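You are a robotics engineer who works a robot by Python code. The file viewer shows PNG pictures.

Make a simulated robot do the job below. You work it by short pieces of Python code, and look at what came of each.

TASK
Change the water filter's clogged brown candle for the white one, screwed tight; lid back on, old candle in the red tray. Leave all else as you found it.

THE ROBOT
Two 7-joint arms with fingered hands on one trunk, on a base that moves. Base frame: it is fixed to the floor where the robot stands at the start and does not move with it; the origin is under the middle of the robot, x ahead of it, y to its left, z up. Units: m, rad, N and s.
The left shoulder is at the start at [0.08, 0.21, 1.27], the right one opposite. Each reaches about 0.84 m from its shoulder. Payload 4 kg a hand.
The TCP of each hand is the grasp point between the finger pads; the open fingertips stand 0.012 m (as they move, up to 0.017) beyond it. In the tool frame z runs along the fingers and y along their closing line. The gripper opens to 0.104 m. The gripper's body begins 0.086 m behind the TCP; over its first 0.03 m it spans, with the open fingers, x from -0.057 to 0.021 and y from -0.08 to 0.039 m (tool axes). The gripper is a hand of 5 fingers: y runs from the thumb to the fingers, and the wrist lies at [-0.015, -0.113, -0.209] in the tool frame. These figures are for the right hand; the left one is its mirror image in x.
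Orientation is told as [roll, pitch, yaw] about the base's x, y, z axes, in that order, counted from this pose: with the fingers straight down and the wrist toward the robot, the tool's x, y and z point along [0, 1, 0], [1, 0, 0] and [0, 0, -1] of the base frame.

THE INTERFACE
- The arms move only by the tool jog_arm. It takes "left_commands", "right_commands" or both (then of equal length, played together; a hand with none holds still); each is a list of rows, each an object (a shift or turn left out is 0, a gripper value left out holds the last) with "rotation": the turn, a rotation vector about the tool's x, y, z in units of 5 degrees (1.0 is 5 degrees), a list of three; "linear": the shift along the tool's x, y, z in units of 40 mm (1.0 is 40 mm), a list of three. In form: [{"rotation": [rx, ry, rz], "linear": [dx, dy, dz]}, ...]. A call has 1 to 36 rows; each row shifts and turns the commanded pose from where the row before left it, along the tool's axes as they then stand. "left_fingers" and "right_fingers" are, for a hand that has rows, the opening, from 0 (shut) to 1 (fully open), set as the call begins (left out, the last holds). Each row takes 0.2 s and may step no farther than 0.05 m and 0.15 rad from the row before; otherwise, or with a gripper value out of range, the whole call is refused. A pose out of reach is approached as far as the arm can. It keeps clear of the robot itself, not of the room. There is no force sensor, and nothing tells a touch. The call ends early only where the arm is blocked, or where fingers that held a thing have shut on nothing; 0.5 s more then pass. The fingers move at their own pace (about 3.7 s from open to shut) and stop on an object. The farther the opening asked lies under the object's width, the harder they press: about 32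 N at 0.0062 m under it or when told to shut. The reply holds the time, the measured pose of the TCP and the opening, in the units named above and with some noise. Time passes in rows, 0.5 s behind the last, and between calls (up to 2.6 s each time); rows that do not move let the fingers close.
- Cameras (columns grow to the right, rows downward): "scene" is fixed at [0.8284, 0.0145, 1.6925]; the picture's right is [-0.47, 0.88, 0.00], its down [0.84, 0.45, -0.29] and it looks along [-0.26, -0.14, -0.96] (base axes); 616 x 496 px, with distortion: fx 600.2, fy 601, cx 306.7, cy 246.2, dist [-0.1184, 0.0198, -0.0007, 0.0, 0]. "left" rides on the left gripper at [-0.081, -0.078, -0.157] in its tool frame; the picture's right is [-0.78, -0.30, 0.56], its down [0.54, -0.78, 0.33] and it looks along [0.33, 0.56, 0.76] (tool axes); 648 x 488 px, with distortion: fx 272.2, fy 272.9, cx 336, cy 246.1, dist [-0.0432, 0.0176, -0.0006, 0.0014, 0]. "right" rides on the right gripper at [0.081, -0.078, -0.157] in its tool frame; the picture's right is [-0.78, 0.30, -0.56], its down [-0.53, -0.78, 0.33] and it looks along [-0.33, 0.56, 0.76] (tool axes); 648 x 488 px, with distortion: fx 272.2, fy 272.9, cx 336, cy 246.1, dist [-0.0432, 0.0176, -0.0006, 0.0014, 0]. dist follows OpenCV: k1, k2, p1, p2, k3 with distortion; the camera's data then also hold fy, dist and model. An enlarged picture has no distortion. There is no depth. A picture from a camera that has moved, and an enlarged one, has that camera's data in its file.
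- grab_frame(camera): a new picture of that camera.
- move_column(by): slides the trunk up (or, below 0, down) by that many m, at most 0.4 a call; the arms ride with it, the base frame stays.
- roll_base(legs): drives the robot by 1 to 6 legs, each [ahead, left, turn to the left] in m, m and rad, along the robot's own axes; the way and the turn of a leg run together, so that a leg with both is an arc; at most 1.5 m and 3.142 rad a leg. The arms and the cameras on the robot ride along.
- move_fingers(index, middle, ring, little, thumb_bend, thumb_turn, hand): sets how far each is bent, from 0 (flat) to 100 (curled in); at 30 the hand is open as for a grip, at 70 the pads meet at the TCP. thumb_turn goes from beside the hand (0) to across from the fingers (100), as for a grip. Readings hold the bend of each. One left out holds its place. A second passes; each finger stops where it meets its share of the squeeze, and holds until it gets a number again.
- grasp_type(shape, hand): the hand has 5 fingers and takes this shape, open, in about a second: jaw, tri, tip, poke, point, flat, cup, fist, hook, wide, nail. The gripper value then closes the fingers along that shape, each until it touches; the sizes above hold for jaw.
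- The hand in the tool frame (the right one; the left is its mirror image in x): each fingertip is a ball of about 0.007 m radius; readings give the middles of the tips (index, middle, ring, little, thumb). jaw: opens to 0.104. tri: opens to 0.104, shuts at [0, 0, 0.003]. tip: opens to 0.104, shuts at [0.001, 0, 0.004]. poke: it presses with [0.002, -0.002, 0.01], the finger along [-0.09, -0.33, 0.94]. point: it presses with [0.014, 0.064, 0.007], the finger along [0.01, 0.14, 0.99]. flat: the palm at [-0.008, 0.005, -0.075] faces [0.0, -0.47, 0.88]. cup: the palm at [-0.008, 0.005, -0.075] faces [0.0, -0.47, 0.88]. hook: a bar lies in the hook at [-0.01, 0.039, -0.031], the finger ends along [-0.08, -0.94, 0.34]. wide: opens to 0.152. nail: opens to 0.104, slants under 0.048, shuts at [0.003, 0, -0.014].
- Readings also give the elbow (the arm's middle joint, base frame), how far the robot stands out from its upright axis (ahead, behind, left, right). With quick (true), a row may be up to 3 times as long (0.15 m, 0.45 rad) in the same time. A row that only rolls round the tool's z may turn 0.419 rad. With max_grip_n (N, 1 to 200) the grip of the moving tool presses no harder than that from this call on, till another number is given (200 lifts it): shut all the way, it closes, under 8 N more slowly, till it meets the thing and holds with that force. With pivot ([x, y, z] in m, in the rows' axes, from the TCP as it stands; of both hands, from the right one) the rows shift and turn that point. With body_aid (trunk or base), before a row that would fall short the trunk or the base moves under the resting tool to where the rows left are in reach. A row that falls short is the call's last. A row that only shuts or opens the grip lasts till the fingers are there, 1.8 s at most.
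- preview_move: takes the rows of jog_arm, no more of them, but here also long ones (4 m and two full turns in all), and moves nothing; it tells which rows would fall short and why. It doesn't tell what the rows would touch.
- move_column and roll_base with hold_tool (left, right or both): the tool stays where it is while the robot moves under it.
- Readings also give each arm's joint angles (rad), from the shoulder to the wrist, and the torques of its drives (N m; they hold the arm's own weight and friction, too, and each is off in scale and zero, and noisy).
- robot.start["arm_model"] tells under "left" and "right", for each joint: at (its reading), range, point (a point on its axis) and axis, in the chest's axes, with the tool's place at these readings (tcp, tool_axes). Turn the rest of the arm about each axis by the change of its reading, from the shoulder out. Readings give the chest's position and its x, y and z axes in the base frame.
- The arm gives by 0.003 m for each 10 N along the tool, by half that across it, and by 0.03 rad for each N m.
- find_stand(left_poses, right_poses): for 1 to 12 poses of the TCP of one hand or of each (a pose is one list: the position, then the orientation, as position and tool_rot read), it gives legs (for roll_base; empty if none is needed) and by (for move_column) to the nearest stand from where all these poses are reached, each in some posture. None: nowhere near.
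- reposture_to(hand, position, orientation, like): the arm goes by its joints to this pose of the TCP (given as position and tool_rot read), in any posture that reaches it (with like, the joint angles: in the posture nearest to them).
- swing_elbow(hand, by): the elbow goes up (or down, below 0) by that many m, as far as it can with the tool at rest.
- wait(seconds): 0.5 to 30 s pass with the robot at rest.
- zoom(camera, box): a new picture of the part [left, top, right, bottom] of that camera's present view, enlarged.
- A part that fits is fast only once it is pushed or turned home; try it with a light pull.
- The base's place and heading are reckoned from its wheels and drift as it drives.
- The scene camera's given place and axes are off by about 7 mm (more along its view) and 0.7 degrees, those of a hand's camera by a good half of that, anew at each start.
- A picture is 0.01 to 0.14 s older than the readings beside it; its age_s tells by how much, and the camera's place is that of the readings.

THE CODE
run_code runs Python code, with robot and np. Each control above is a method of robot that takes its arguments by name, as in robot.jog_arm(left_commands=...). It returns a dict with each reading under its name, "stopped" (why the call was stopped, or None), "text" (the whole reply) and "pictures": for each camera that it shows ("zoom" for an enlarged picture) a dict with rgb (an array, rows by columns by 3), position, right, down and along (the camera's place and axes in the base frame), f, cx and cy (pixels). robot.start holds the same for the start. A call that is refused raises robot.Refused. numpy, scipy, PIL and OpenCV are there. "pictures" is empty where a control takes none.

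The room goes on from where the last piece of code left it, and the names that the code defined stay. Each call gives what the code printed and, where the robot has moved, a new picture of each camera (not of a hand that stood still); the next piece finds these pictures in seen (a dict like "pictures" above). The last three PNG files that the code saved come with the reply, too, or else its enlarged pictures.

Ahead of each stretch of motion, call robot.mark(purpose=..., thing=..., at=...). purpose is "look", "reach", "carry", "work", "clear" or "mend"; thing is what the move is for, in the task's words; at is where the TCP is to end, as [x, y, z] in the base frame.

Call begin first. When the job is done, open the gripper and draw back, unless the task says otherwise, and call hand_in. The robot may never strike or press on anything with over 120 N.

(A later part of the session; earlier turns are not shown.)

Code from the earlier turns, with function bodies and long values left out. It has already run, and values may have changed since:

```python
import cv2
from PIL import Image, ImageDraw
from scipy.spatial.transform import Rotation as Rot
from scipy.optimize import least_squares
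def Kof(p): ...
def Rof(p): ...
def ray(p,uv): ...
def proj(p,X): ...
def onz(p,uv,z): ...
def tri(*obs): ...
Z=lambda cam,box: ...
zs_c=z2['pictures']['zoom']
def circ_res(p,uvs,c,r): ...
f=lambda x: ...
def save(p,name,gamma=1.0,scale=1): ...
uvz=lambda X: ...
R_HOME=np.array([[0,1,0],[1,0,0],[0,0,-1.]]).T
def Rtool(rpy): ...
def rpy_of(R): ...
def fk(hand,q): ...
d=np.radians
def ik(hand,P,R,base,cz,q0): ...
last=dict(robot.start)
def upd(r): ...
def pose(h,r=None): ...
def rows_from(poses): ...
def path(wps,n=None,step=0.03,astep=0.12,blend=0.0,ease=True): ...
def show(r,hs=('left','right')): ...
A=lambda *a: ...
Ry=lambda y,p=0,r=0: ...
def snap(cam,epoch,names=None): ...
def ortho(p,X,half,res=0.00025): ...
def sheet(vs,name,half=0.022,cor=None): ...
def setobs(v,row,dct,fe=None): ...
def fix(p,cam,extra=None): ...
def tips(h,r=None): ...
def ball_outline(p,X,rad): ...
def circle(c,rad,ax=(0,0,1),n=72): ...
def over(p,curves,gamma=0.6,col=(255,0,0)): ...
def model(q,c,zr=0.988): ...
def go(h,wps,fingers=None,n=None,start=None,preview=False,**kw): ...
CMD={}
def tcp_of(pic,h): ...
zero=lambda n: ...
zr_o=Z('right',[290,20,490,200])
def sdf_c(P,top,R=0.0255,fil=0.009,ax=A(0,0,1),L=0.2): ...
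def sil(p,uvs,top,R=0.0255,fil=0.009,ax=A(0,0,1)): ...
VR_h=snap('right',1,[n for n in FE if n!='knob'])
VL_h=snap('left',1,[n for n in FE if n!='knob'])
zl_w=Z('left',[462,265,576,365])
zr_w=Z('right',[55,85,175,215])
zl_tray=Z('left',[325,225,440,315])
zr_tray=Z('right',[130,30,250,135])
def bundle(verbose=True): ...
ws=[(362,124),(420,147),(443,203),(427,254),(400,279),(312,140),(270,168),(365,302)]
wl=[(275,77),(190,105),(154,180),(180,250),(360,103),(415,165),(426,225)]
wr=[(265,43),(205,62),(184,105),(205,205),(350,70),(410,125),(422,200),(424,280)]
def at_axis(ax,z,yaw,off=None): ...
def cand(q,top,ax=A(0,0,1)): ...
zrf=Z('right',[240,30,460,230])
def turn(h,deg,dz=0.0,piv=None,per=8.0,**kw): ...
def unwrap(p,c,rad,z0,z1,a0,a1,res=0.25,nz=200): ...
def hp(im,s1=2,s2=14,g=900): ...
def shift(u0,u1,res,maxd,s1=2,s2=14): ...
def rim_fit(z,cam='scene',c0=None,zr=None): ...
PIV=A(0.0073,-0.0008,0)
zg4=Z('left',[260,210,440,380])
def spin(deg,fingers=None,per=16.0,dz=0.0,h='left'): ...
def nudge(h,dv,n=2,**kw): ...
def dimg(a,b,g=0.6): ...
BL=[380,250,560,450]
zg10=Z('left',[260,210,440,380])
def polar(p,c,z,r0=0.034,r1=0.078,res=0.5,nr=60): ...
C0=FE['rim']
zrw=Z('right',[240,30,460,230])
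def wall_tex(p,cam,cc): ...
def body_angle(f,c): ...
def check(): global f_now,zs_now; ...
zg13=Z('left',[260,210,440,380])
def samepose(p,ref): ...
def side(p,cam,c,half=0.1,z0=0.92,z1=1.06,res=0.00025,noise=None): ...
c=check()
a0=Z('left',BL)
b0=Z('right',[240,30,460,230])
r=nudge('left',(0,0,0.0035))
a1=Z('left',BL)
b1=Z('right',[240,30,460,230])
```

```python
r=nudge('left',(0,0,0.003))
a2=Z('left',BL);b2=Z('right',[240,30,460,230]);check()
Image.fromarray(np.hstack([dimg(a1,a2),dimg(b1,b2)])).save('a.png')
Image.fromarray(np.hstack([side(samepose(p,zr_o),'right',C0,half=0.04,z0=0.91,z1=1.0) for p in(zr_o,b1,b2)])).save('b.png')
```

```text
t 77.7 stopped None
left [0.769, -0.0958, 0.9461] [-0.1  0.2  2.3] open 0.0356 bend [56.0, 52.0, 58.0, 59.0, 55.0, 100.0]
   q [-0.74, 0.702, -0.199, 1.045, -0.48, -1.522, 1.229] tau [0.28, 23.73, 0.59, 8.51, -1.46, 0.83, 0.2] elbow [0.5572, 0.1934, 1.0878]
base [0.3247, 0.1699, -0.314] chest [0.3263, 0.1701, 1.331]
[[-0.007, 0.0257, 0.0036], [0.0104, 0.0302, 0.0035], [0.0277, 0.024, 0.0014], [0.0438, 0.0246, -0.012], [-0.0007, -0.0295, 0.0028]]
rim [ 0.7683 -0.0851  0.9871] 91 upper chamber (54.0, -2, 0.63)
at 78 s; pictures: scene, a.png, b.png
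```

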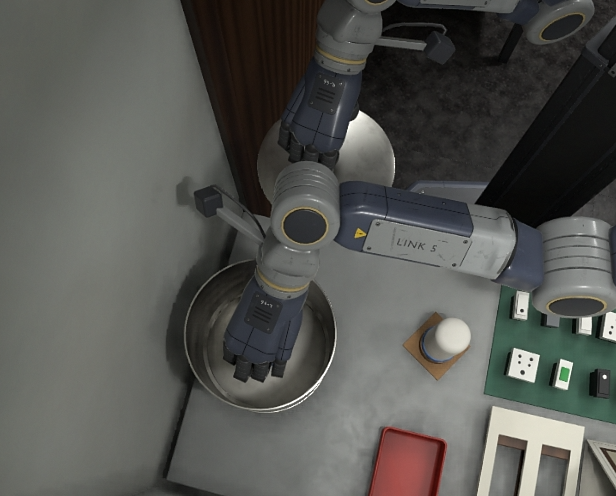

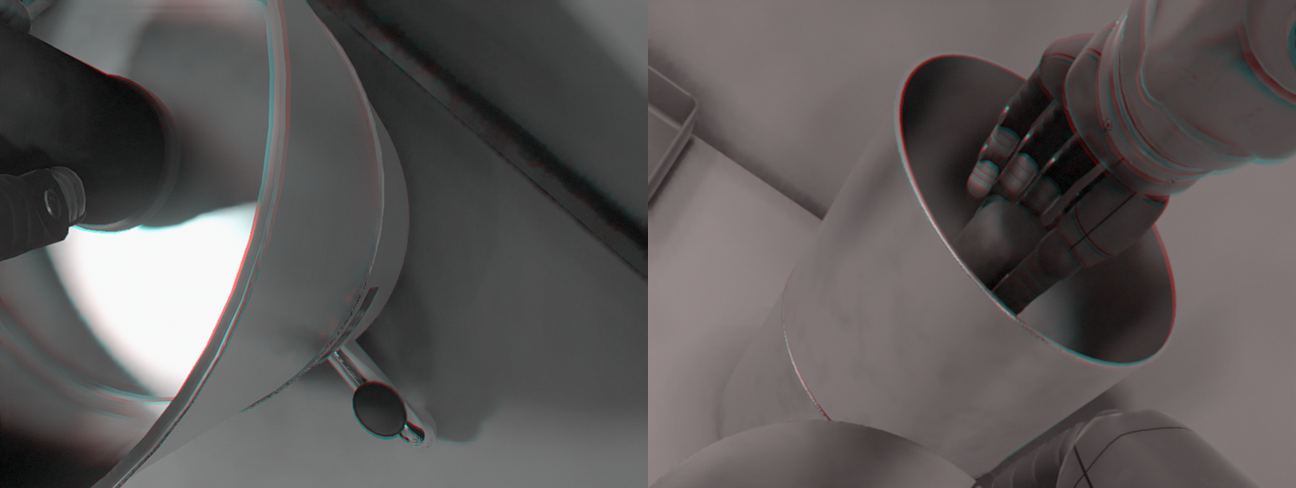

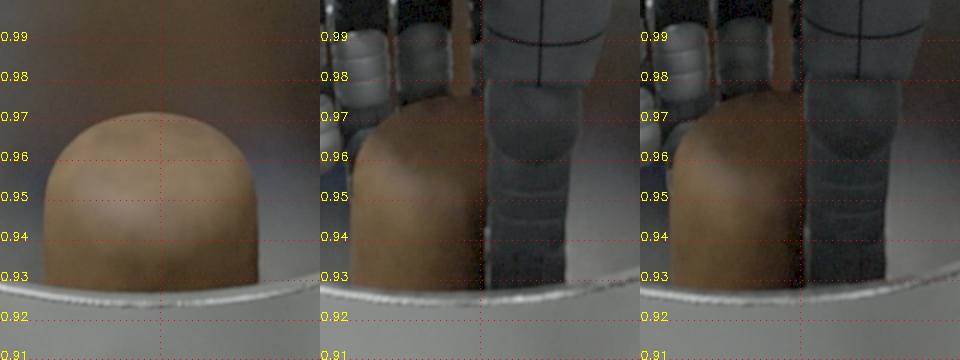

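```python
HB=[315,85,423,175]
robot.mark(purpose='work',thing='old brown candle',at=at_axis(c,0.945,-145,PIV)[0].tolist())
r=upd(robot.jog_arm(left_commands=zero(1),left_fingers=0.65));show(r,('left',))
assert r['left_opening']>0.062
h6a=Z('right',HB);g6a=Z('left',[260,210,440,380]);check()
r=spin(-147,dz=-0.006);c=check()
h6b=Z('right',HB);g6b=Z('left',[260,210,440,380])
Image.fromarray(np.hstack([side(samepose(p,zr_o),'right',C0,half=0.04,z0=0.91,z1=1.03,res=0.0002) for p in(zr_o,h6a,h6b)])).save('b.png')
Image.fromarray(np.hstack([dimg(zg13,g6b),over(g6b,[])])).save('a.png')
```

```text
t 79.3 stopped None
left [0.7691, -0.0938, 0.9498] [-0.1  0.1  2.2] open 0.067 bend [44.0, 44.0, 44.0, 45.0, 44.0, 99.0]
   q [-0.738, 0.705, -0.199, 1.049, -0.48, -1.525, 1.225] tau [0.56, 17.44, 1.11, 5.13, -0.71, 0.57, 0.14] elbow [0.5582, 0.1925, 1.0907]
base [0.3247, 0.1699, -0.314] chest [0.3257, 0.1709, 1.3294]
rim [ 0.7682 -0.0857  0.9871] 98 upper chamber (53.5, -3, 0.64)
t 82.0 stopped None
left [0.7625, -0.082, 0.9443] [   0.2   -0.2 -145. ] open 0.0665 bend [44.0, 44.0, 44.0, 45.0, 44.0, 99.0]
   q [-0.353, 1.031, -0.37, 0.482, 0.96, -1.576, -1.726] tau [1.02, 20.64, 2.21, 5.23, 0.76, -0.02, 0.12] elbow [0.6651, 0.2007, 1.1595]
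base [0.3247, 0.1699, -0.314] chest [0.3264, 0.1687, 1.3299]
cmd [ 0.765  -0.0814  0.9452] [   0.    0. -145.]
[[-0.0062, 0.041, 0.0038], [0.011, 0.0411, 0.0036], [0.0278, 0.042, -0.0002], [0.0429, 0.041, -0.0123], [-0.0005, -0.0419, 0.0033]]
rim [ 0.7683 -0.0856  0.9871] 75 upper chamber (53.5, -3, 0.65)
at 82 s; pictures: scene, left, b.png, a.png
```

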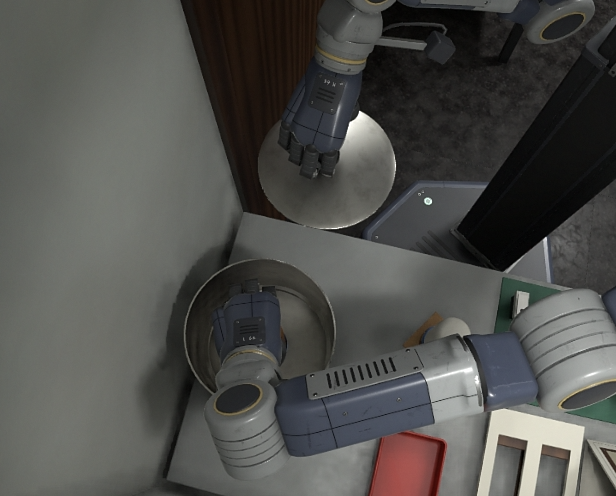

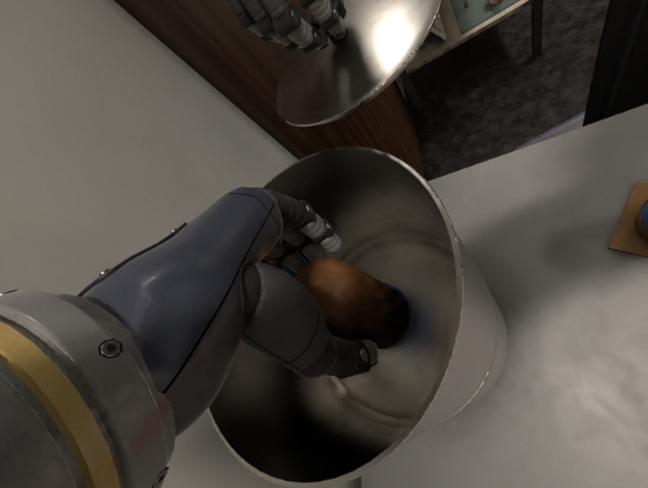

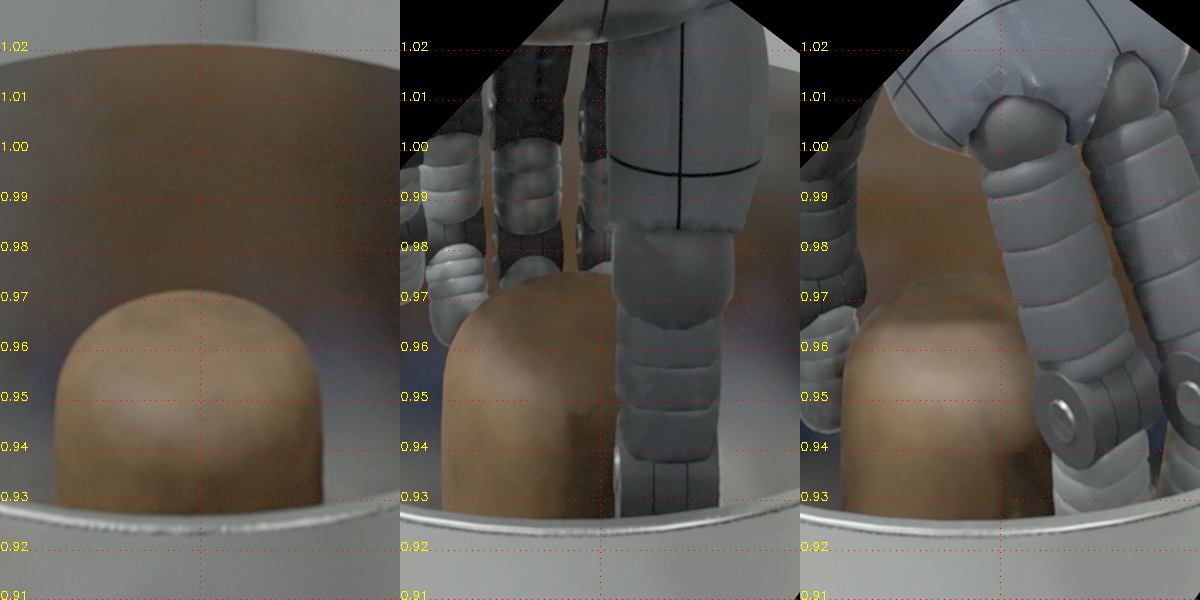

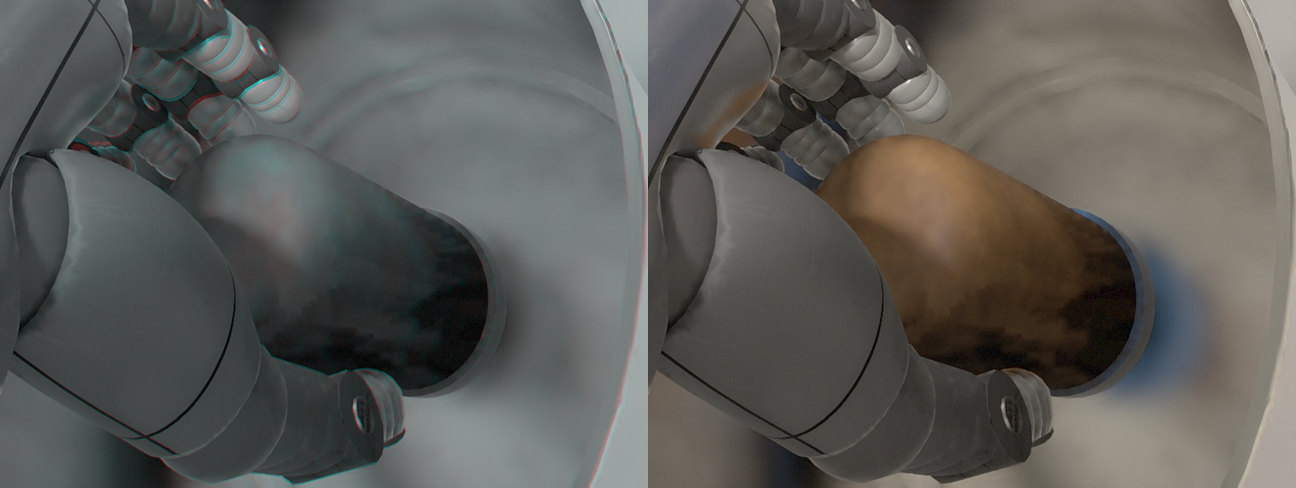

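```python
def stroke_and_pull():
    global a0,a1,b0,b1,c,r
    robot.mark(purpose='work',thing='old brown candle',at=at_axis(c,0.946,2,PIV)[0].tolist())
    r=upd(robot.jog_arm(left_commands=zero(1),left_fingers=0.27));print(r['left_fingertips'])
    r=spin(147,per=11,dz=0.001);c=check()
    a0=Z('left',BL);b0=Z('right',HB)
    pull=float(np.clip((22.3-r['left_joint torques'][1])/1300,0.002,0.005));print('pull',pull)
    r=nudge('left',(0,0,pull))
    a1=Z('left',BL);b1=Z('right',HB);check()
    Image.fromarray(np.hstack([dimg(a0,a1),dimg(b0,b1)])).save('a.png')
    Image.fromarray(np.hstack([side(samepose(p,zr_o),'right',C0,half=0.04,z0=0.91,z1=1.0,res=0.0002) for p in(h6a,b0,b1)])).save('b.png')
stroke_and_pull()
```

```text
[[-0.0064, 0.0258, 0.0042], [0.0123, 0.0297, 0.0042], [0.0276, 0.0236, -0.0003], [0.0432, 0.0245, -0.0116], [-0.0006, -0.0285, 0.0024]]
t 86.8 stopped None
left [0.7703, -0.0948, 0.9448] [-0.3 -0.2  2.1] open 0.0355 bend [55.0, 52.0, 58.0, 59.0, 55.0, 100.0]
   q [-0.724, 0.698, -0.232, 1.044, -0.468, -1.517, 1.244] tau [0.39, 17.47, 1.04, 5.57, -0.52, 0.18, 0.01] elbow [0.5615, 0.1979, 1.0867]
base [0.3248, 0.1699, -0.314] chest [0.3258, 0.1699, 1.3307]
cmd [ 0.7709 -0.0942  0.9462] [0. 0. 2.]
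[[-0.0064, 0.0258, 0.0042], [0.0123, 0.0297, 0.0042], [0.0276, 0.0236, -0.0003], [0.0432, 0.0221, -0.012], [-0.0006, -0.0285, 0.0024]]
rim [ 0.7691 -0.0857  0.9871] 95 upper chamber (54.0, -3, 0.61)
pull 0.003715384615384617
t 87.6 stopped None
left [0.7701, -0.0943, 0.9452] [-0.1  0.1  1.9] open 0.0353 bend [55.0, 52.0, 58.0, 59.0, 55.0, 100.0]
   q [-0.723, 0.7, -0.232, 1.045, -0.464, -1.52, 1.237] tau [0.31, 23.11, 1.29, 7.86, -1.31, 0.76, 0.13] elbow [0.5589, 0.1964, 1.0865]
base [0.3247, 0.1699, -0.314] chest [0.3261, 0.1698, 1.3306]
[[-0.0064, 0.0258, 0.0042], [0.0123, 0.0297, 0.0042], [0.0276, 0.0236, -0.0003], [0.0432, 0.0221, -0.012], [-0.0006, -0.0285, 0.0024]]
rim [ 0.7687 -0.0852  0.9871] 95 upper chamber (54.5, -3, 0.61)
at 88 s; pictures: scene, left, a.png, b.png
```

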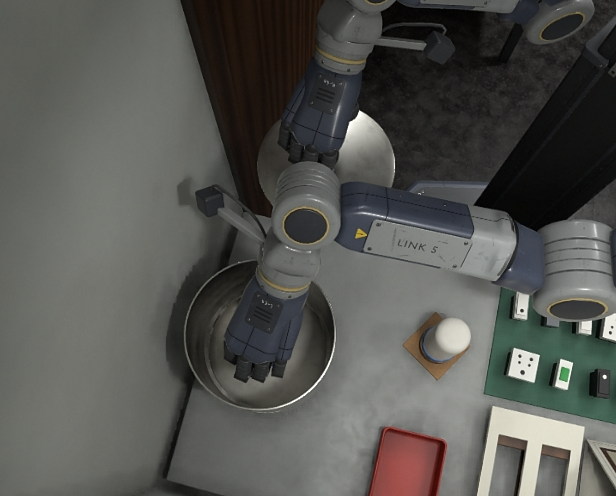

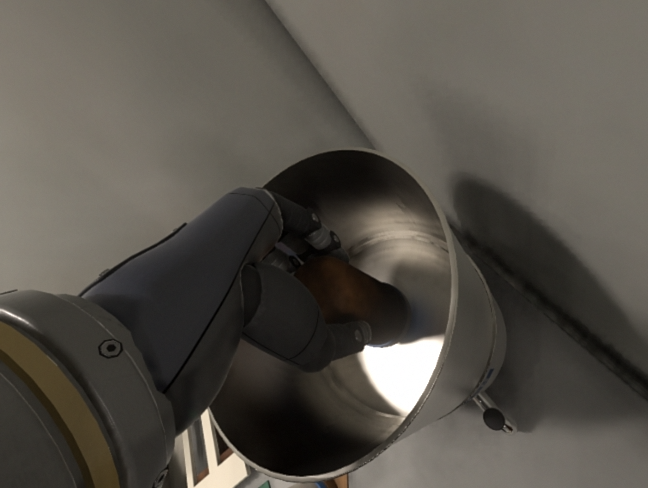

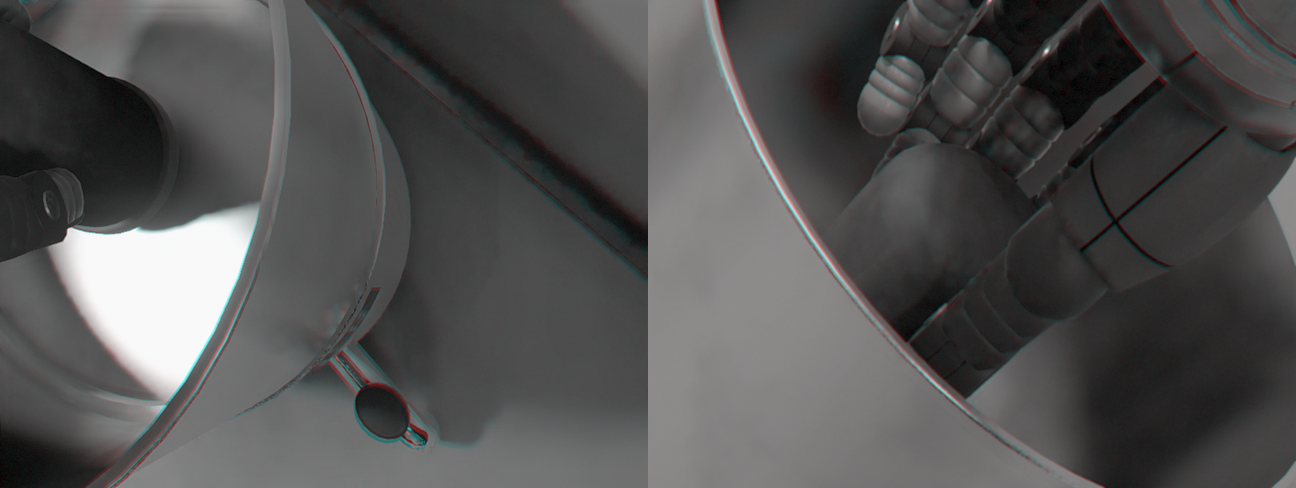

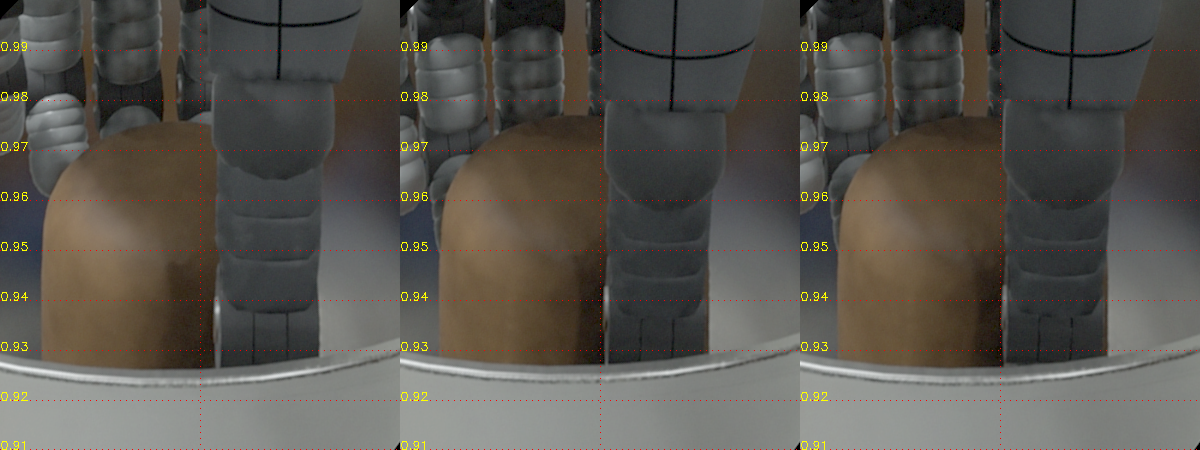

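```python
def back(dz):
    global r,c
    robot.mark(purpose='work',thing='old brown candle',at=at_axis(c,CMD['left'][0][2]+dz,-145,PIV)[0].tolist())
    r=upd(robot.jog_arm(left_commands=zero(1),left_fingers=0.65))
    assert r['left_opening']>0.062
    r=spin(-147,dz=dz);c=check()
back(-0.004);stroke_and_pull()
```

```text
t 91.8 stopped None
left [0.7632, -0.084, 0.9446] [   0.3   -0.3 -144.8] open 0.0686 bend [44.0, 44.0, 44.0, 44.0, 44.0, 99.0]
   q [-0.354, 1.037, -0.365, 0.475, 0.96, -1.574, -1.728] tau [1.0, 20.44, 2.45, 5.26, 0.85, 0.14, 0.07] elbow [0.6678, 0.1988, 1.1613]
base [0.3247, 0.1699, -0.314] chest [0.326, 0.1705, 1.3311]
cmd [ 0.765  -0.0814  0.9459] [   0.    0. -145.]
[[-0.0072, 0.0416, 0.0044], [0.0111, 0.0412, 0.0039], [0.027, 0.041, 0.0002], [0.0427, 0.0427, -0.0134], [0.0002, -0.0422, 0.0022]]
rim [ 0.7683 -0.0856  0.9871] 75 upper chamber (54.5, -4, 0.62)
[[-0.0063, 0.0272, 0.0043], [0.0119, 0.03, 0.005], [0.028, 0.0226, 0.001], [0.0425, 0.0242, -0.0123], [-0.0021, -0.0299, 0.0028]]
t 96.6 stopped None
left [0.7696, -0.0938, 0.9463] [0.  0.1 2.1] open 0.036 bend [55.0, 53.0, 59.0, 60.0, 55.0, 100.0]
   q [-0.724, 0.703, -0.229, 1.042, -0.466, -1.52, 1.239] tau [0.78, 19.71, 1.01, 6.53, -0.95, 0.83, 0.07] elbow [0.5576, 0.1943, 1.0885]
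base [0.3247, 0.1699, -0.314] chest [0.3265, 0.1691, 1.3304]
cmd [ 0.7709 -0.0942  0.9469] [0. 0. 2.]
[[-0.0064, 0.0259, 0.0035], [0.0117, 0.0286, 0.004], [0.0277, 0.0209, -0.0002], [0.0427, 0.0221, -0.0117], [-0.0009, -0.0309, 0.0027]]
rim [ 0.7674 -0.087   0.9871] 93 upper chamber (55.0, -3, 0.57)
pull 0.002
t 97.4 stopped None
left [0.7695, -0.0962, 0.9463] [0.  0.  1.9] open 0.0361 bend [55.0, 53.0, 59.0, 60.0, 55.0, 100.0]
   q [-0.724, 0.705, -0.229, 1.042, -0.464, -1.522, 1.236] tau [0.67, 20.59, 1.15, 6.63, -1.05, 0.79, 0.15] elbow [0.5611, 0.1919, 1.0901]
base [0.3247, 0.1699, -0.314] chest [0.3265, 0.1691, 1.3304]
[[-0.0064, 0.0259, 0.0035], [0.0117, 0.0286, 0.004], [0.0277, 0.0209, -0.0002], [0.0427, 0.0221, -0.0117], [-0.0009, -0.0309, 0.0027]]
rim [ 0.7674 -0.087   0.9871] 93 upper chamber (55.0, -4, 0.58)
at 97 s; pictures: scene, a.png, b.png
```

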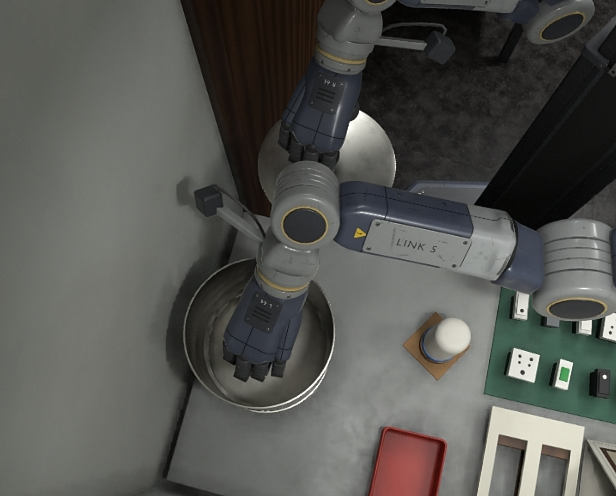

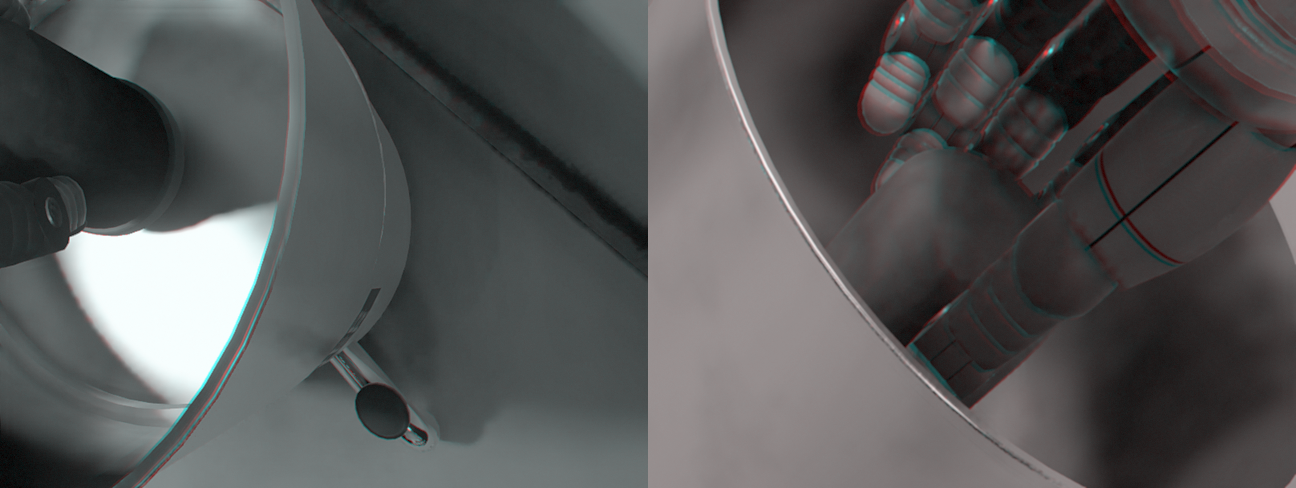

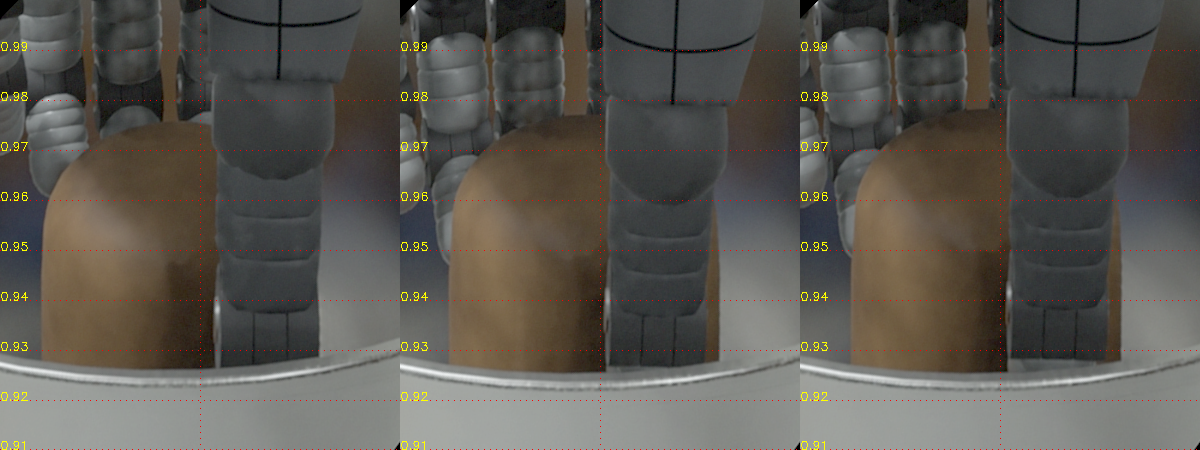

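```python
AXH=CMD['left'][0]+CMD['left'][1]@PIV;Z_FREE=CMD['left'][0][2]
robot.mark(purpose='carry',thing='old brown candle',at=at_axis(AXH,1.115,-25,PIV)[0].tolist())
r=nudge('left',(0,0,0.018),n=4);c1=check();b2=Z('right',HB)
if r['left_joint torques'][1]<22 and np.linalg.norm(c1-c)<0.0012:
    r=go('left',[at_axis(AXH,1.115,-25,PIV)],start=CMD['left'],step=0.025);print(r['left_fingertips']);c=check()
zs_hole=Z('scene',[212,290,316,380]);zr_old=Z('right',[330,0,530,160]);zl_old=Z('left',[280,230,480,400])
Image.fromarray(np.hstack([over(zr_old,[]),over(zl_old,[])])).save('a.png');save(zs_hole,'b.png',0.6)
```

```text
t 98.6 stopped None
left [0.7701, -0.0965, 0.9659] [-0.1  0.   1.9] open 0.0349 bend [55.0, 53.0, 59.0, 60.0, 55.0, 100.0]
   q [-0.723, 0.724, -0.227, 1.077, -0.461, -1.566, 1.208] tau [0.6, 20.27, 1.21, 6.01, -0.95, 0.64, 0.08] elbow [0.5629, 0.19, 1.0924]
base [0.3248, 0.1699, -0.314] chest [0.3266, 0.169, 1.3304]
[[-0.0068, 0.0259, 0.0039], [0.0117, 0.0286, 0.004], [0.0277, 0.0209, -0.0002], [0.0427, 0.0221, -0.0117], [-0.0005, -0.03, 0.0032]]
rim [ 0.7674 -0.087   0.9871] 96 upper chamber (55.0, -3, 0.57)
t 100.5 stopped None
left [0.7654, -0.0935, 1.114] [  0.1   0.1 -25.2] open 0.0346 bend [55.0, 53.0, 59.0, 60.0, 55.0, 100.0]
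   q [-0.606, 0.864, -0.25, 1.421, -0.211, -1.752, 0.599] tau [0.61, 20.05, 1.66, 5.16, -0.57, 1.46, 0.18] elbow [0.6008, 0.1786, 1.121]
base [0.3247, 0.1699, -0.314] chest [0.3267, 0.169, 1.3299]
[[-0.0068, 0.0259, 0.0039], [0.0117, 0.0286, 0.004], [0.0284, 0.0217, 0.0009], [0.0427, 0.0221, -0.0117], [0.0, -0.0303, 0.0025]]
rim [ 0.7674 -0.087   0.9871] 72 upper chamber (55.0, -4, 0.57)
at 100 s; pictures: scene, left, a.png, b.png
```

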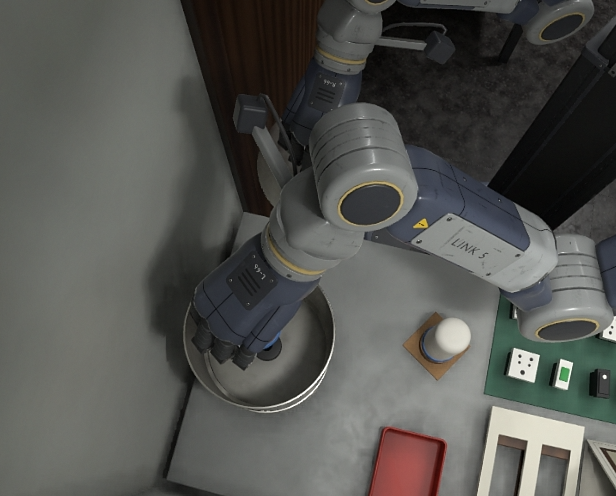

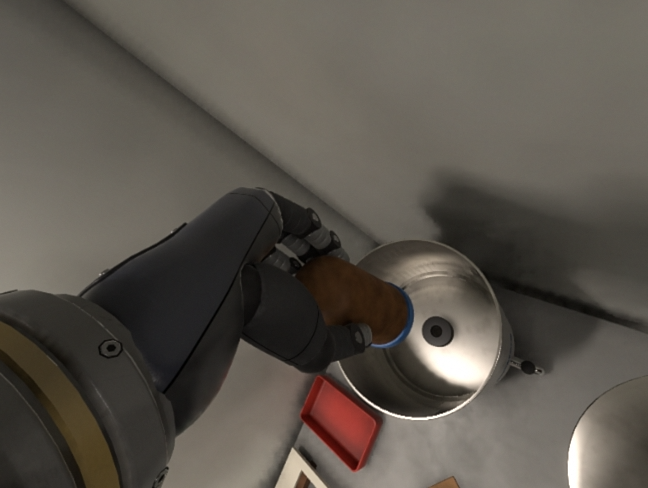

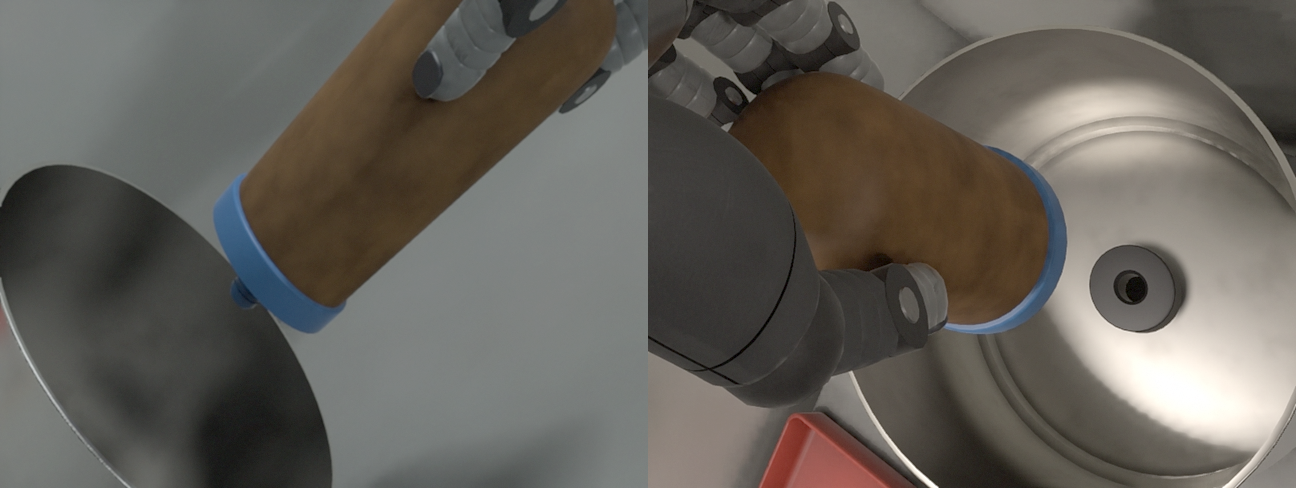

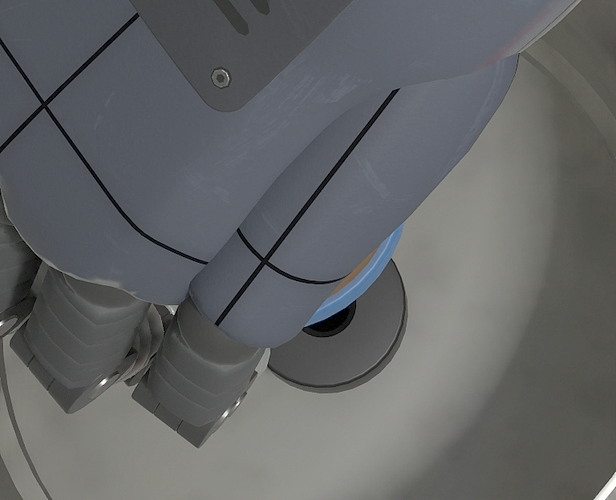

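```python
POSE_OLD=pose('left');CMD_OLD=CMD['left']
zl_oldg=Z('left',[260,210,440,380]);zl_oldc=Z('left',[352,280,460,364]);zr_oldc=Z('right',[370,35,478,119]);zl_oldrim=Z('left',[320,225,560,425])
VL_o=snap('left',1,['cardL','cardB','frame'])
print([k for k in VL_o['z']])
Image.fromarray(side(zr_old,'right',AXH,half=0.06,z0=1.0,z1=1.15,res=0.00025)).save('a.png')
Image.fromarray(np.hstack([over(zl_oldc,[]),over(zr_oldc,[])])).save('b.png')
print(zr_old['position'],zr_o['position'],zr_old['along'],zr_o['along'],AXH,tcp_of(zl_old,'left')[0])
save(zl_oldrim,'c.png',0.6,2)
```

```text
['cardL']
[ 0.4414 -0.0468  1.1488] [ 0.4419 -0.0453  1.1479] [ 0.5829 -0.2807 -0.7624] [ 0.5829 -0.2805 -0.7626] [ 0.7698 -0.0869  0.9489] [ 0.7667 -0.0935  1.1143]
at 100 s; pictures: a.png, b.png, c.png
```

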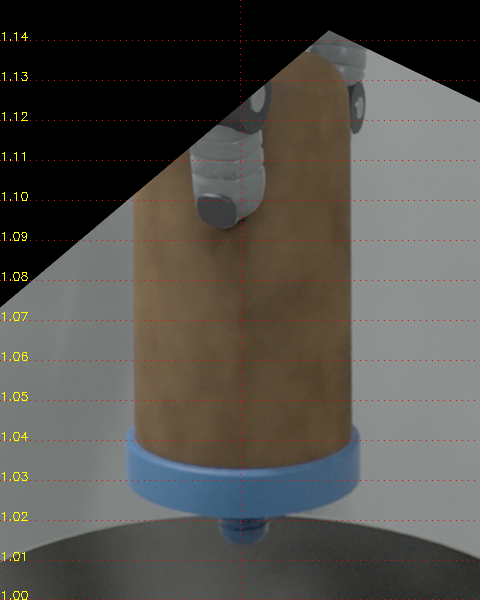

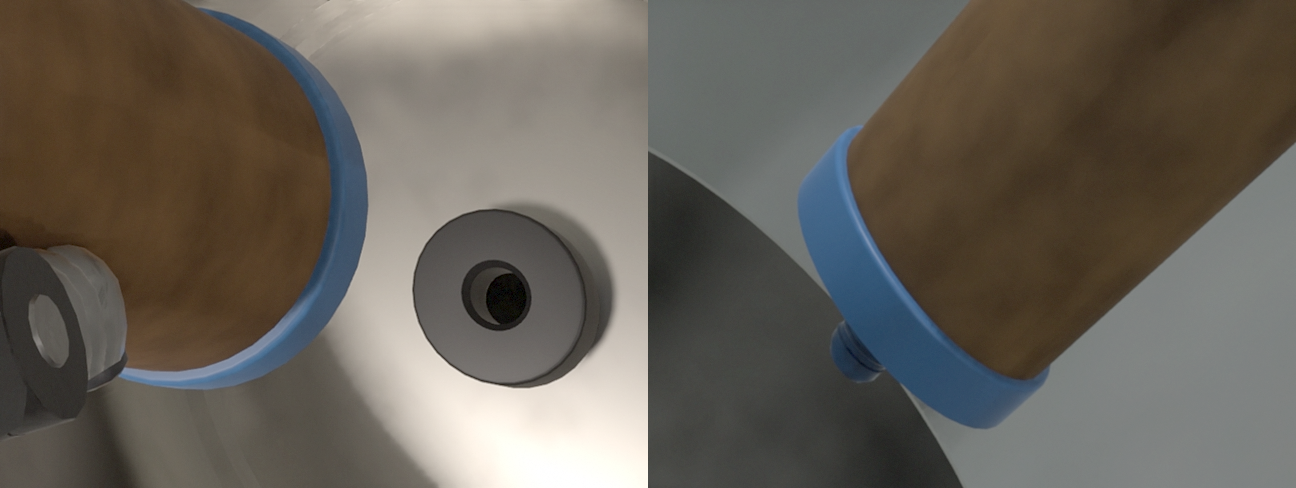

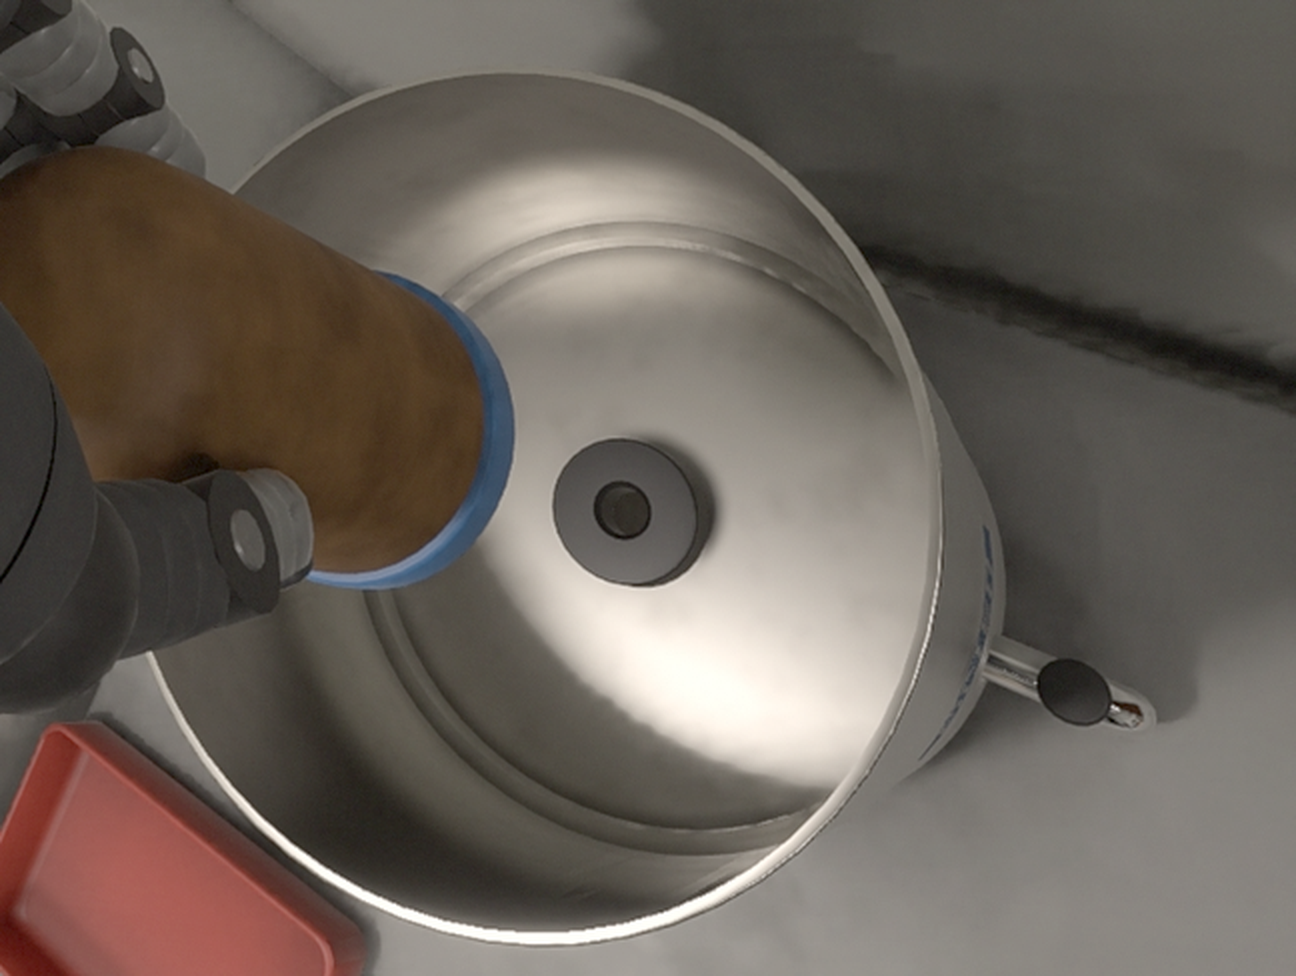

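```python
t2,t3=fix(zl_tray,'left',VL_h['noise']),fix(zr_tray,'right',VR_h['noise'])
TR=np.array([tri((t2,a),(t3,b))[0] for a,b in [((168,82),(530,194)),((545,154),(392,407)),((460,438),(114,240)),((87,315),(304,38))]])
TC=TR.mean(0);tu=(TR[0]+TR[3]-TR[1]-TR[2])/2;tu[2]=0;TL=np.linalg.norm(tu);tu/=TL;tv=A(-tu[1],tu[0],0);TW=((TR[2]+TR[3]-TR[0]-TR[1])/2)@tv
TYAW=np.degrees(np.arctan2(tu[1],tu[0]));print(TC,TL,TW,TYAW)
q1,q2,q3=fix(zs_c,'scene'),fix(zl_w,'left',VL_h['noise']),fix(zr_w,'right',VR_h['noise'])
s=least_squares(lambda x:np.r_[sil(q1,ws,x[:3],0.027,0.011),sil(q2,wl,x[:3],0.027,0.011),sil(q3,wr,x[:3],0.027,0.011)],[0.625,0.139,0.847],x_scale=0.001,diff_step=1e-4);NEW=s.x;print('new',NEW,(s.fun*1e3).round(1))
def chain(pts,r,n=4):
    pts=np.array(pts,float);return [(*(a+(b-a)*s),r) for a,b in zip(pts[:-1],pts[1:]) for s in np.linspace(0,1,n)]
def hand_spheres(y):
    S=[]
    for x,zt in((-0.006,0.004),(0.011,0.004),(0.028,0.0)): S+=chain([(x,y,zt),(x,y+0.009,zt-0.014),(x,y*0.7+0.022,-0.033),(x,0.028,-0.072)],0.0095)
    S+=chain([(0.043,y,-0.012),(0.047,y*0.6+0.018,-0.042),(0.048,0.015,-0.075)],0.0095)
    for x in(-0.005,0.018,0.041): S+=chain([(x,0.022,-0.08),(x,-0.03,-0.12)],0.017)
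    S+=chain([(0,-y,0.003),(0.001,-y*0.7-0.022,-0.03)],0.011)+chain([(0.001,-y*0.5-0.025,-0.05),(0,-0.03,-0.09)],0.02)
    S+=[(0.015,-0.05,-0.125,0.036),(0.015,-0.072,-0.153,0.04),(0.015,-0.113,-0.209,0.05),(-0.086,-0.086,-0.168,0.028)]
    return np.array(S)
def dcyl(Pw,c,R,ztop):
    a=np.linalg.norm(Pw[:,:2]-c[:2],axis=1)-R;b=Pw[:,2]-ztop
    return np.hypot(np.maximum(a,0),np.maximum(b,0))+np.minimum(np.maximum(a,b),0)
def dtray(Pw):
    u=np.abs((Pw-TC)@tu)-(TL/2+0.001);v=np.abs((Pw-TC)@tv)-(TW/2+0.001)
    sd=np.abs(np.hypot(np.maximum(u,0),np.maximum(v,0))+np.minimum(np.maximum(u,v),0))-0.002
    return np.hypot(np.maximum(sd,0),np.maximum(Pw[:,2]-0.754,0))
O2=A(0.5746,-0.2531,0);th2=d(14.8);U2=A(np.cos(th2),np.sin(th2),0);V2=A(-np.sin(th2),np.cos(th2),0)
CAND=np.vstack([circle([0.0073,-0.001,z],r_,n=16) for z,r_ in((-0.023,0.016),(-0.012,0.027),(0.02,0.027),(0.05,0.027),(0.0715,0.029),(0.0825,0.029),(0.098,0.005))])
def clear(p,R,S):
    Pw=p+S[:,:3]@R.T;r_=S[:,3] if S.shape[1]>3 else 0
    return np.array([(x-r_).min() for x in(dcyl(Pw,c,0.092,0.989),dcyl(Pw,NEW,0.029,0.845),dtray(Pw),Pw[:,2]-0.723,0.46-(Pw-O2)@U2,(Pw-O2)@V2+0.015)])
def lay(theta,phi,skew,lift=0.002,du=0.047):
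    R=Rot.from_euler('z',d(TYAW+skew)).as_matrix()@Rot.from_euler('y',-d(theta)).as_matrix()@R_HOME@Rot.from_euler('z',-d(phi)).as_matrix()
    W=CAND@R.T;k=W[:,2].argmin();dirh=A(np.cos(d(TYAW+skew)),np.sin(d(TYAW+skew)),0)
    e=R@A(0.0073,-0.001,0.0825)-dirh*0.029*np.cos(d(theta))
    p=TC+dirh*du-e;p[2]=0.723+lift-W[k,2];return p,R
print('filter, white, tray, floor, back, side')
for th_,ph,sk in[(60,90,0),(62,90,-8),(65,80,-8),(68,75,-8),(62,110,-8),(62,135,-5),(65,160,0),(68,180,0)]:
    p,R=lay(th_,ph,sk);print(th_,ph,sk,p,'hand',clear(p,R,hand_spheres(0.03)).round(3),clear(p,R,hand_spheres(0.044))[2].round(3),'cand',clear(p,R,CAND)[2:4].round(3))
    q,e,pts=ik('left',p,R,(0.326,0.170,-0.314),1.33,np.array(last['left_joint angles']));print('    ',round(e,4),q.round(2),pts[3].round(2),pts[5].round(2))
```

```text
[0.8441 0.1863 0.7533] 0.15150954435615327 0.09326220929236985 15.144879608686267
new [0.626  0.1404 0.8427] [-0.5  1.  -0.1 -0.9 -0.6 -1.6 -0.3  1.3  0.6  0.2 -0.4 -0.8  0.2 -0.1
  0.4  0.8  0.2 -0.4  0.1 -0.8 -0.6  0.1  0.6]
filter, white, tray, floor, back, side
60 90 0 [0.8377 0.1857 0.7975] hand [-0.001  0.046  0.01   0.034  0.078  0.208] 0.003 cand [0.    0.002]
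     0.0576 [-1.21  0.51  1.24  0.9  -1.57 -1.29  2.98] [0.45 0.2  1.06] [0.69 0.06 0.95]
62 90 -8 [0.8352 0.1862 0.7956] hand [0.033 0.02  0.004 0.031 0.076 0.237] -0.0 cand [0.    0.002]
     0.0536 [-1.34  0.44  1.3   0.96 -1.57 -1.2   2.98] [0.44 0.23 1.06] [0.67 0.08 0.94]
65 80 -8 [0.8318 0.1845 0.7928] hand [0.044 0.009 0.001 0.032 0.078 0.242] 0.004 cand [0.    0.002]
     0.0586 [-1.29  0.35  1.08  0.88 -1.57 -1.3   2.98] [0.44 0.25 1.05] [0.65 0.08 0.92]
68 75 -8 [0.8284 0.1834 0.7893] hand [ 0.04   0.002 -0.001  0.03   0.081  0.246] 0.005 cand [0.001 0.002]
     0.0658 [-1.25  0.31  0.95  0.84 -1.57 -1.35  2.98] [0.45 0.26 1.04] [0.64 0.08 0.91]
62 110 -8 [0.8345 0.1886 0.7951] hand [0.028 0.035 0.003 0.023 0.081 0.238] -0.003 cand [0.    0.002]
     0.0574 [-1.38  0.63  1.71  1.12 -1.57 -0.94  2.98] [0.42 0.17 1.09] [0.69 0.1  0.98]
62 135 -5 [0.8331 0.1903 0.7932] hand [ 0.033  0.057 -0.002  0.021  0.075  0.25 ] -0.008 cand [0.    0.002]
     0.0519 [-1.21  0.94  2.13  1.25 -1.57 -0.55  2.98] [0.46 0.1  1.16] [0.7  0.14 0.99]
65 160 0 [0.8278 0.1894 0.7875] hand [ 0.057  0.059 -0.003  0.019  0.076  0.275] -0.01 cand [0.    0.002]
     0.0 [ 0.34  0.53 -1.51  1.06  0.04 -1.39 -1.72] [0.61 0.37 1.07] [0.7  0.1  0.97]
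68 180 0 [0.8238 0.1884 0.7819] hand [ 0.095  0.047 -0.     0.017  0.081  0.312] -0.007 cand [0.001 0.002]
     0.0 [ 0.5   0.69 -1.95  1.19  0.17 -1.18 -1.19] [0.65 0.4  1.1 ] [0.68 0.13 0.97]
at 100 s; pictures: none, as the robot has not moved
```

```python
print('filter, white, tray, floor, back, side')
for th_,ph,sk in[(68,200,0),(68,215,0),(70,225,0),(70,235,0),(72,235,0),(72,240,0),(70,245,0),(73,240,4)]:
    p,R=lay(th_,ph,sk);print(th_,ph,sk,p,'hand',clear(p,R,hand_spheres(0.03)).round(3),clear(p,R,hand_spheres(0.042))[2].round(3),'cand',clear(p,R,CAND)[2:4].round(3),'cam',(p+R@A(-0.086,-0.086,-0.168)).round(3))
    q,e,pts=ik('left',p,R,(0.326,0.170,-0.314),1.33,np.array(last['left_joint angles']));print('    ',round(e,4),q.round(2),pts[3].round(2),pts[5].round(2))
    W=p+CAND@R.T;print('     cand u range',((W-TC)@tu).min().round(3),((W-TC)@tu).max().round(3))
```

```text
filter, white, tray, floor, back, side
68 200 0 [0.8231 0.1874 0.7796] hand [ 0.101  0.044 -0.002  0.015  0.083  0.311] -0.007 cand [0.001 0.002] cam [0.663 0.258 0.89 ]
     0.0 [-0.4  -0.01  0.01  1.28 -0.46 -0.81 -1.71] [0.45 0.36 1.03] [0.67 0.17 0.96]
     cand u range -0.046 0.074
68 215 0 [0.8229 0.1862 0.7776] hand [ 0.101  0.039 -0.001  0.016  0.085  0.307] -0.005 cand [0.001 0.002] cam [0.649 0.263 0.86 ]
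     0.0 [-0.54 -0.08  0.18  1.31 -0.44 -0.6  -1.51] [0.43 0.38 1.03] [0.66 0.2  0.95]
     cand u range -0.046 0.074
70 225 0 [0.8211 0.1847 0.7749] hand [ 0.101  0.028 -0.002  0.016  0.089  0.307] -0.006 cand [0.002 0.002] cam [0.637 0.261 0.832]
     0.0 [-0.65 -0.13  0.25  1.28 -0.62 -0.43 -1.18] [0.43 0.39 1.04] [0.64 0.21 0.93]
     cand u range -0.048 0.073
70 235 0 [0.8211 0.1836 0.7741] hand [0.104 0.024 0.001 0.019 0.091 0.308] -0.005 cand [0.002 0.002] cam [0.63  0.256 0.812]
     0.0 [-0.73 -0.16  0.31  1.25 -0.87 -0.31 -0.76] [0.43 0.4  1.04] [0.63 0.22 0.92]
     cand u range -0.048 0.073
72 235 0 [0.8195 0.1832 0.7716] hand [ 0.103  0.017 -0.003  0.016  0.093  0.308] -0.008 cand [0.003 0.002] cam [0.628 0.255 0.803]
     0.0 [-0.68 -0.16  0.26  1.22 -1.07 -0.31 -0.58] [0.42 0.4  1.04] [0.63 0.22 0.91]
     cand u range -0.049 0.072
72 240 0 [0.8196 0.1826 0.771 ] hand [ 0.105  0.016 -0.001  0.018  0.094  0.309] -0.005 cand [0.003 0.002] cam [0.625 0.252 0.793]
     0.0 [-0.69 -0.17  0.26  1.2  -1.34 -0.27 -0.25] [0.42 0.4  1.04] [0.62 0.22 0.9 ]
     cand u range -0.049 0.072
70 245 0 [0.8213 0.1824 0.7737] hand [0.107 0.021 0.005 0.023 0.092 0.311] -0.005 cand [0.002 0.002] cam [0.625 0.248 0.792]
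     0.0 [-0.7  -0.18  0.29  1.21 -1.42 -0.24 -0.08] [0.42 0.4  1.04] [0.63 0.23 0.9 ]
     cand u range -0.048 0.073
73 240 4 [0.8192 0.1806 0.7698] hand [ 0.099  0.004 -0.003  0.017  0.097  0.305] -0.007 cand [0.003 0.002] cam [0.62  0.236 0.789]
     0.0 [-0.66 -0.14  0.19  1.16 -1.41 -0.38 -0.14] [0.43 0.39 1.04] [0.62 0.21 0.9 ]
     cand u range -0.05 0.072
at 100 s; pictures: none, as the robot has not moved
```

```python
for th_,ph,sk,dv in[(66,235,-3,0),(66,248,-3,0),(68,248,-3,0.002),(70,248,-3,0.002),(70,252,-3,0.003),(68,255,-3,0.002),(72,248,-4,0.003)]:
    p,R=lay(th_,ph,sk,du=0.046);p=p+tv*dv;S=hand_spheres(0.0385);Pw=p+S[:,:3]@R.T;k=(dtray(Pw)-S[:,3]).argmin()
    it=p+R@A(-0.006,0.0385,0.004)
    print(th_,ph,sk,'hand',clear(p,R,hand_spheres(0.03)).round(3),'open',clear(p,R,S)[2].round(4),S[k].round(3),'cam',(p+R@A(-0.086,-0.086,-0.168)).round(3),'index v,z',((it-TC)@tv).round(3),it[2].round(3))
LP,LR=lay(68,248,-3,du=0.046);LP=LP+tv*0.002
def slerp(Ra,Rb,s): return Ra@Rot.from_rotvec(Rot.from_matrix(Ra.T@Rb).as_rotvec()*s).as_matrix()
R0_=CMD['left'][1]
WT=[(A(0.79,0.08,1.105),slerp(R0_,LR,0.33)),(LP+A(0,-0.01,0.17),slerp(R0_,LR,0.8)),(LP+A(0,0,0.05),LR)]
ps=path([CMD['left']]+WT,blend=0.05,step=0.03)
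print(len(ps));print(np.array([np.minimum(clear(p,R,hand_spheres(0.03)),clear(p,R,CAND)) for p,R in ps]).min(0))
print(robot.preview_move(left_commands=rows_from(ps+[(LP+A(0,0,0.025),LR),(LP,LR)]))['text'])
```

```text
66 235 -3 hand [0.109 0.044 0.006 0.025 0.085 0.311] open 0.0028 [-0.006  0.049 -0.033  0.01 ] cam [0.64  0.268 0.828] index v,z -0.023 0.753
66 248 -3 hand [0.114 0.039 0.009 0.029 0.088 0.315] open 0.0011 [-0.006  0.048 -0.01   0.01 ] cam [0.631 0.257 0.803] index v,z -0.03 0.759
68 248 -3 hand [0.115 0.034 0.009 0.027 0.09  0.317] open 0.0012 [-0.006  0.048 -0.01   0.01 ] cam [0.628 0.258 0.795] index v,z -0.028 0.756
70 248 -3 hand [0.114 0.028 0.005 0.024 0.092 0.317] open 0.0004 [-0.006  0.048 -0.01   0.01 ] cam [0.626 0.258 0.787] index v,z -0.028 0.754
70 252 -3 hand [0.117 0.028 0.008 0.026 0.093 0.319] open 0.0001 [-0.006  0.048 -0.01   0.01 ] cam [0.624 0.254 0.779] index v,z -0.029 0.756
68 255 -3 hand [0.118 0.032 0.009 0.029 0.092 0.318] open 0.0014 [-0.006  0.048 -0.01   0.01 ] cam [0.625 0.25  0.783] index v,z -0.031 0.76
72 248 -4 hand [0.116 0.026 0.001 0.022 0.094 0.319] open -0.0006 [-0.006  0.049 -0.033  0.01 ] cam [0.625 0.262 0.778] index v,z -0.027 0.751
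19
[0.0257 0.0565 0.0356 0.052  0.0142 0.078 ]
every row is in reach
left fingertips at the last pose, as now bent (base frame): [[0.822, 0.163, 0.758], [0.831, 0.155, 0.773], [0.834, 0.156, 0.791], [0.828, 0.149, 0.809], [0.82, 0.213, 0.784]]
at 100 s; pictures: scene
```

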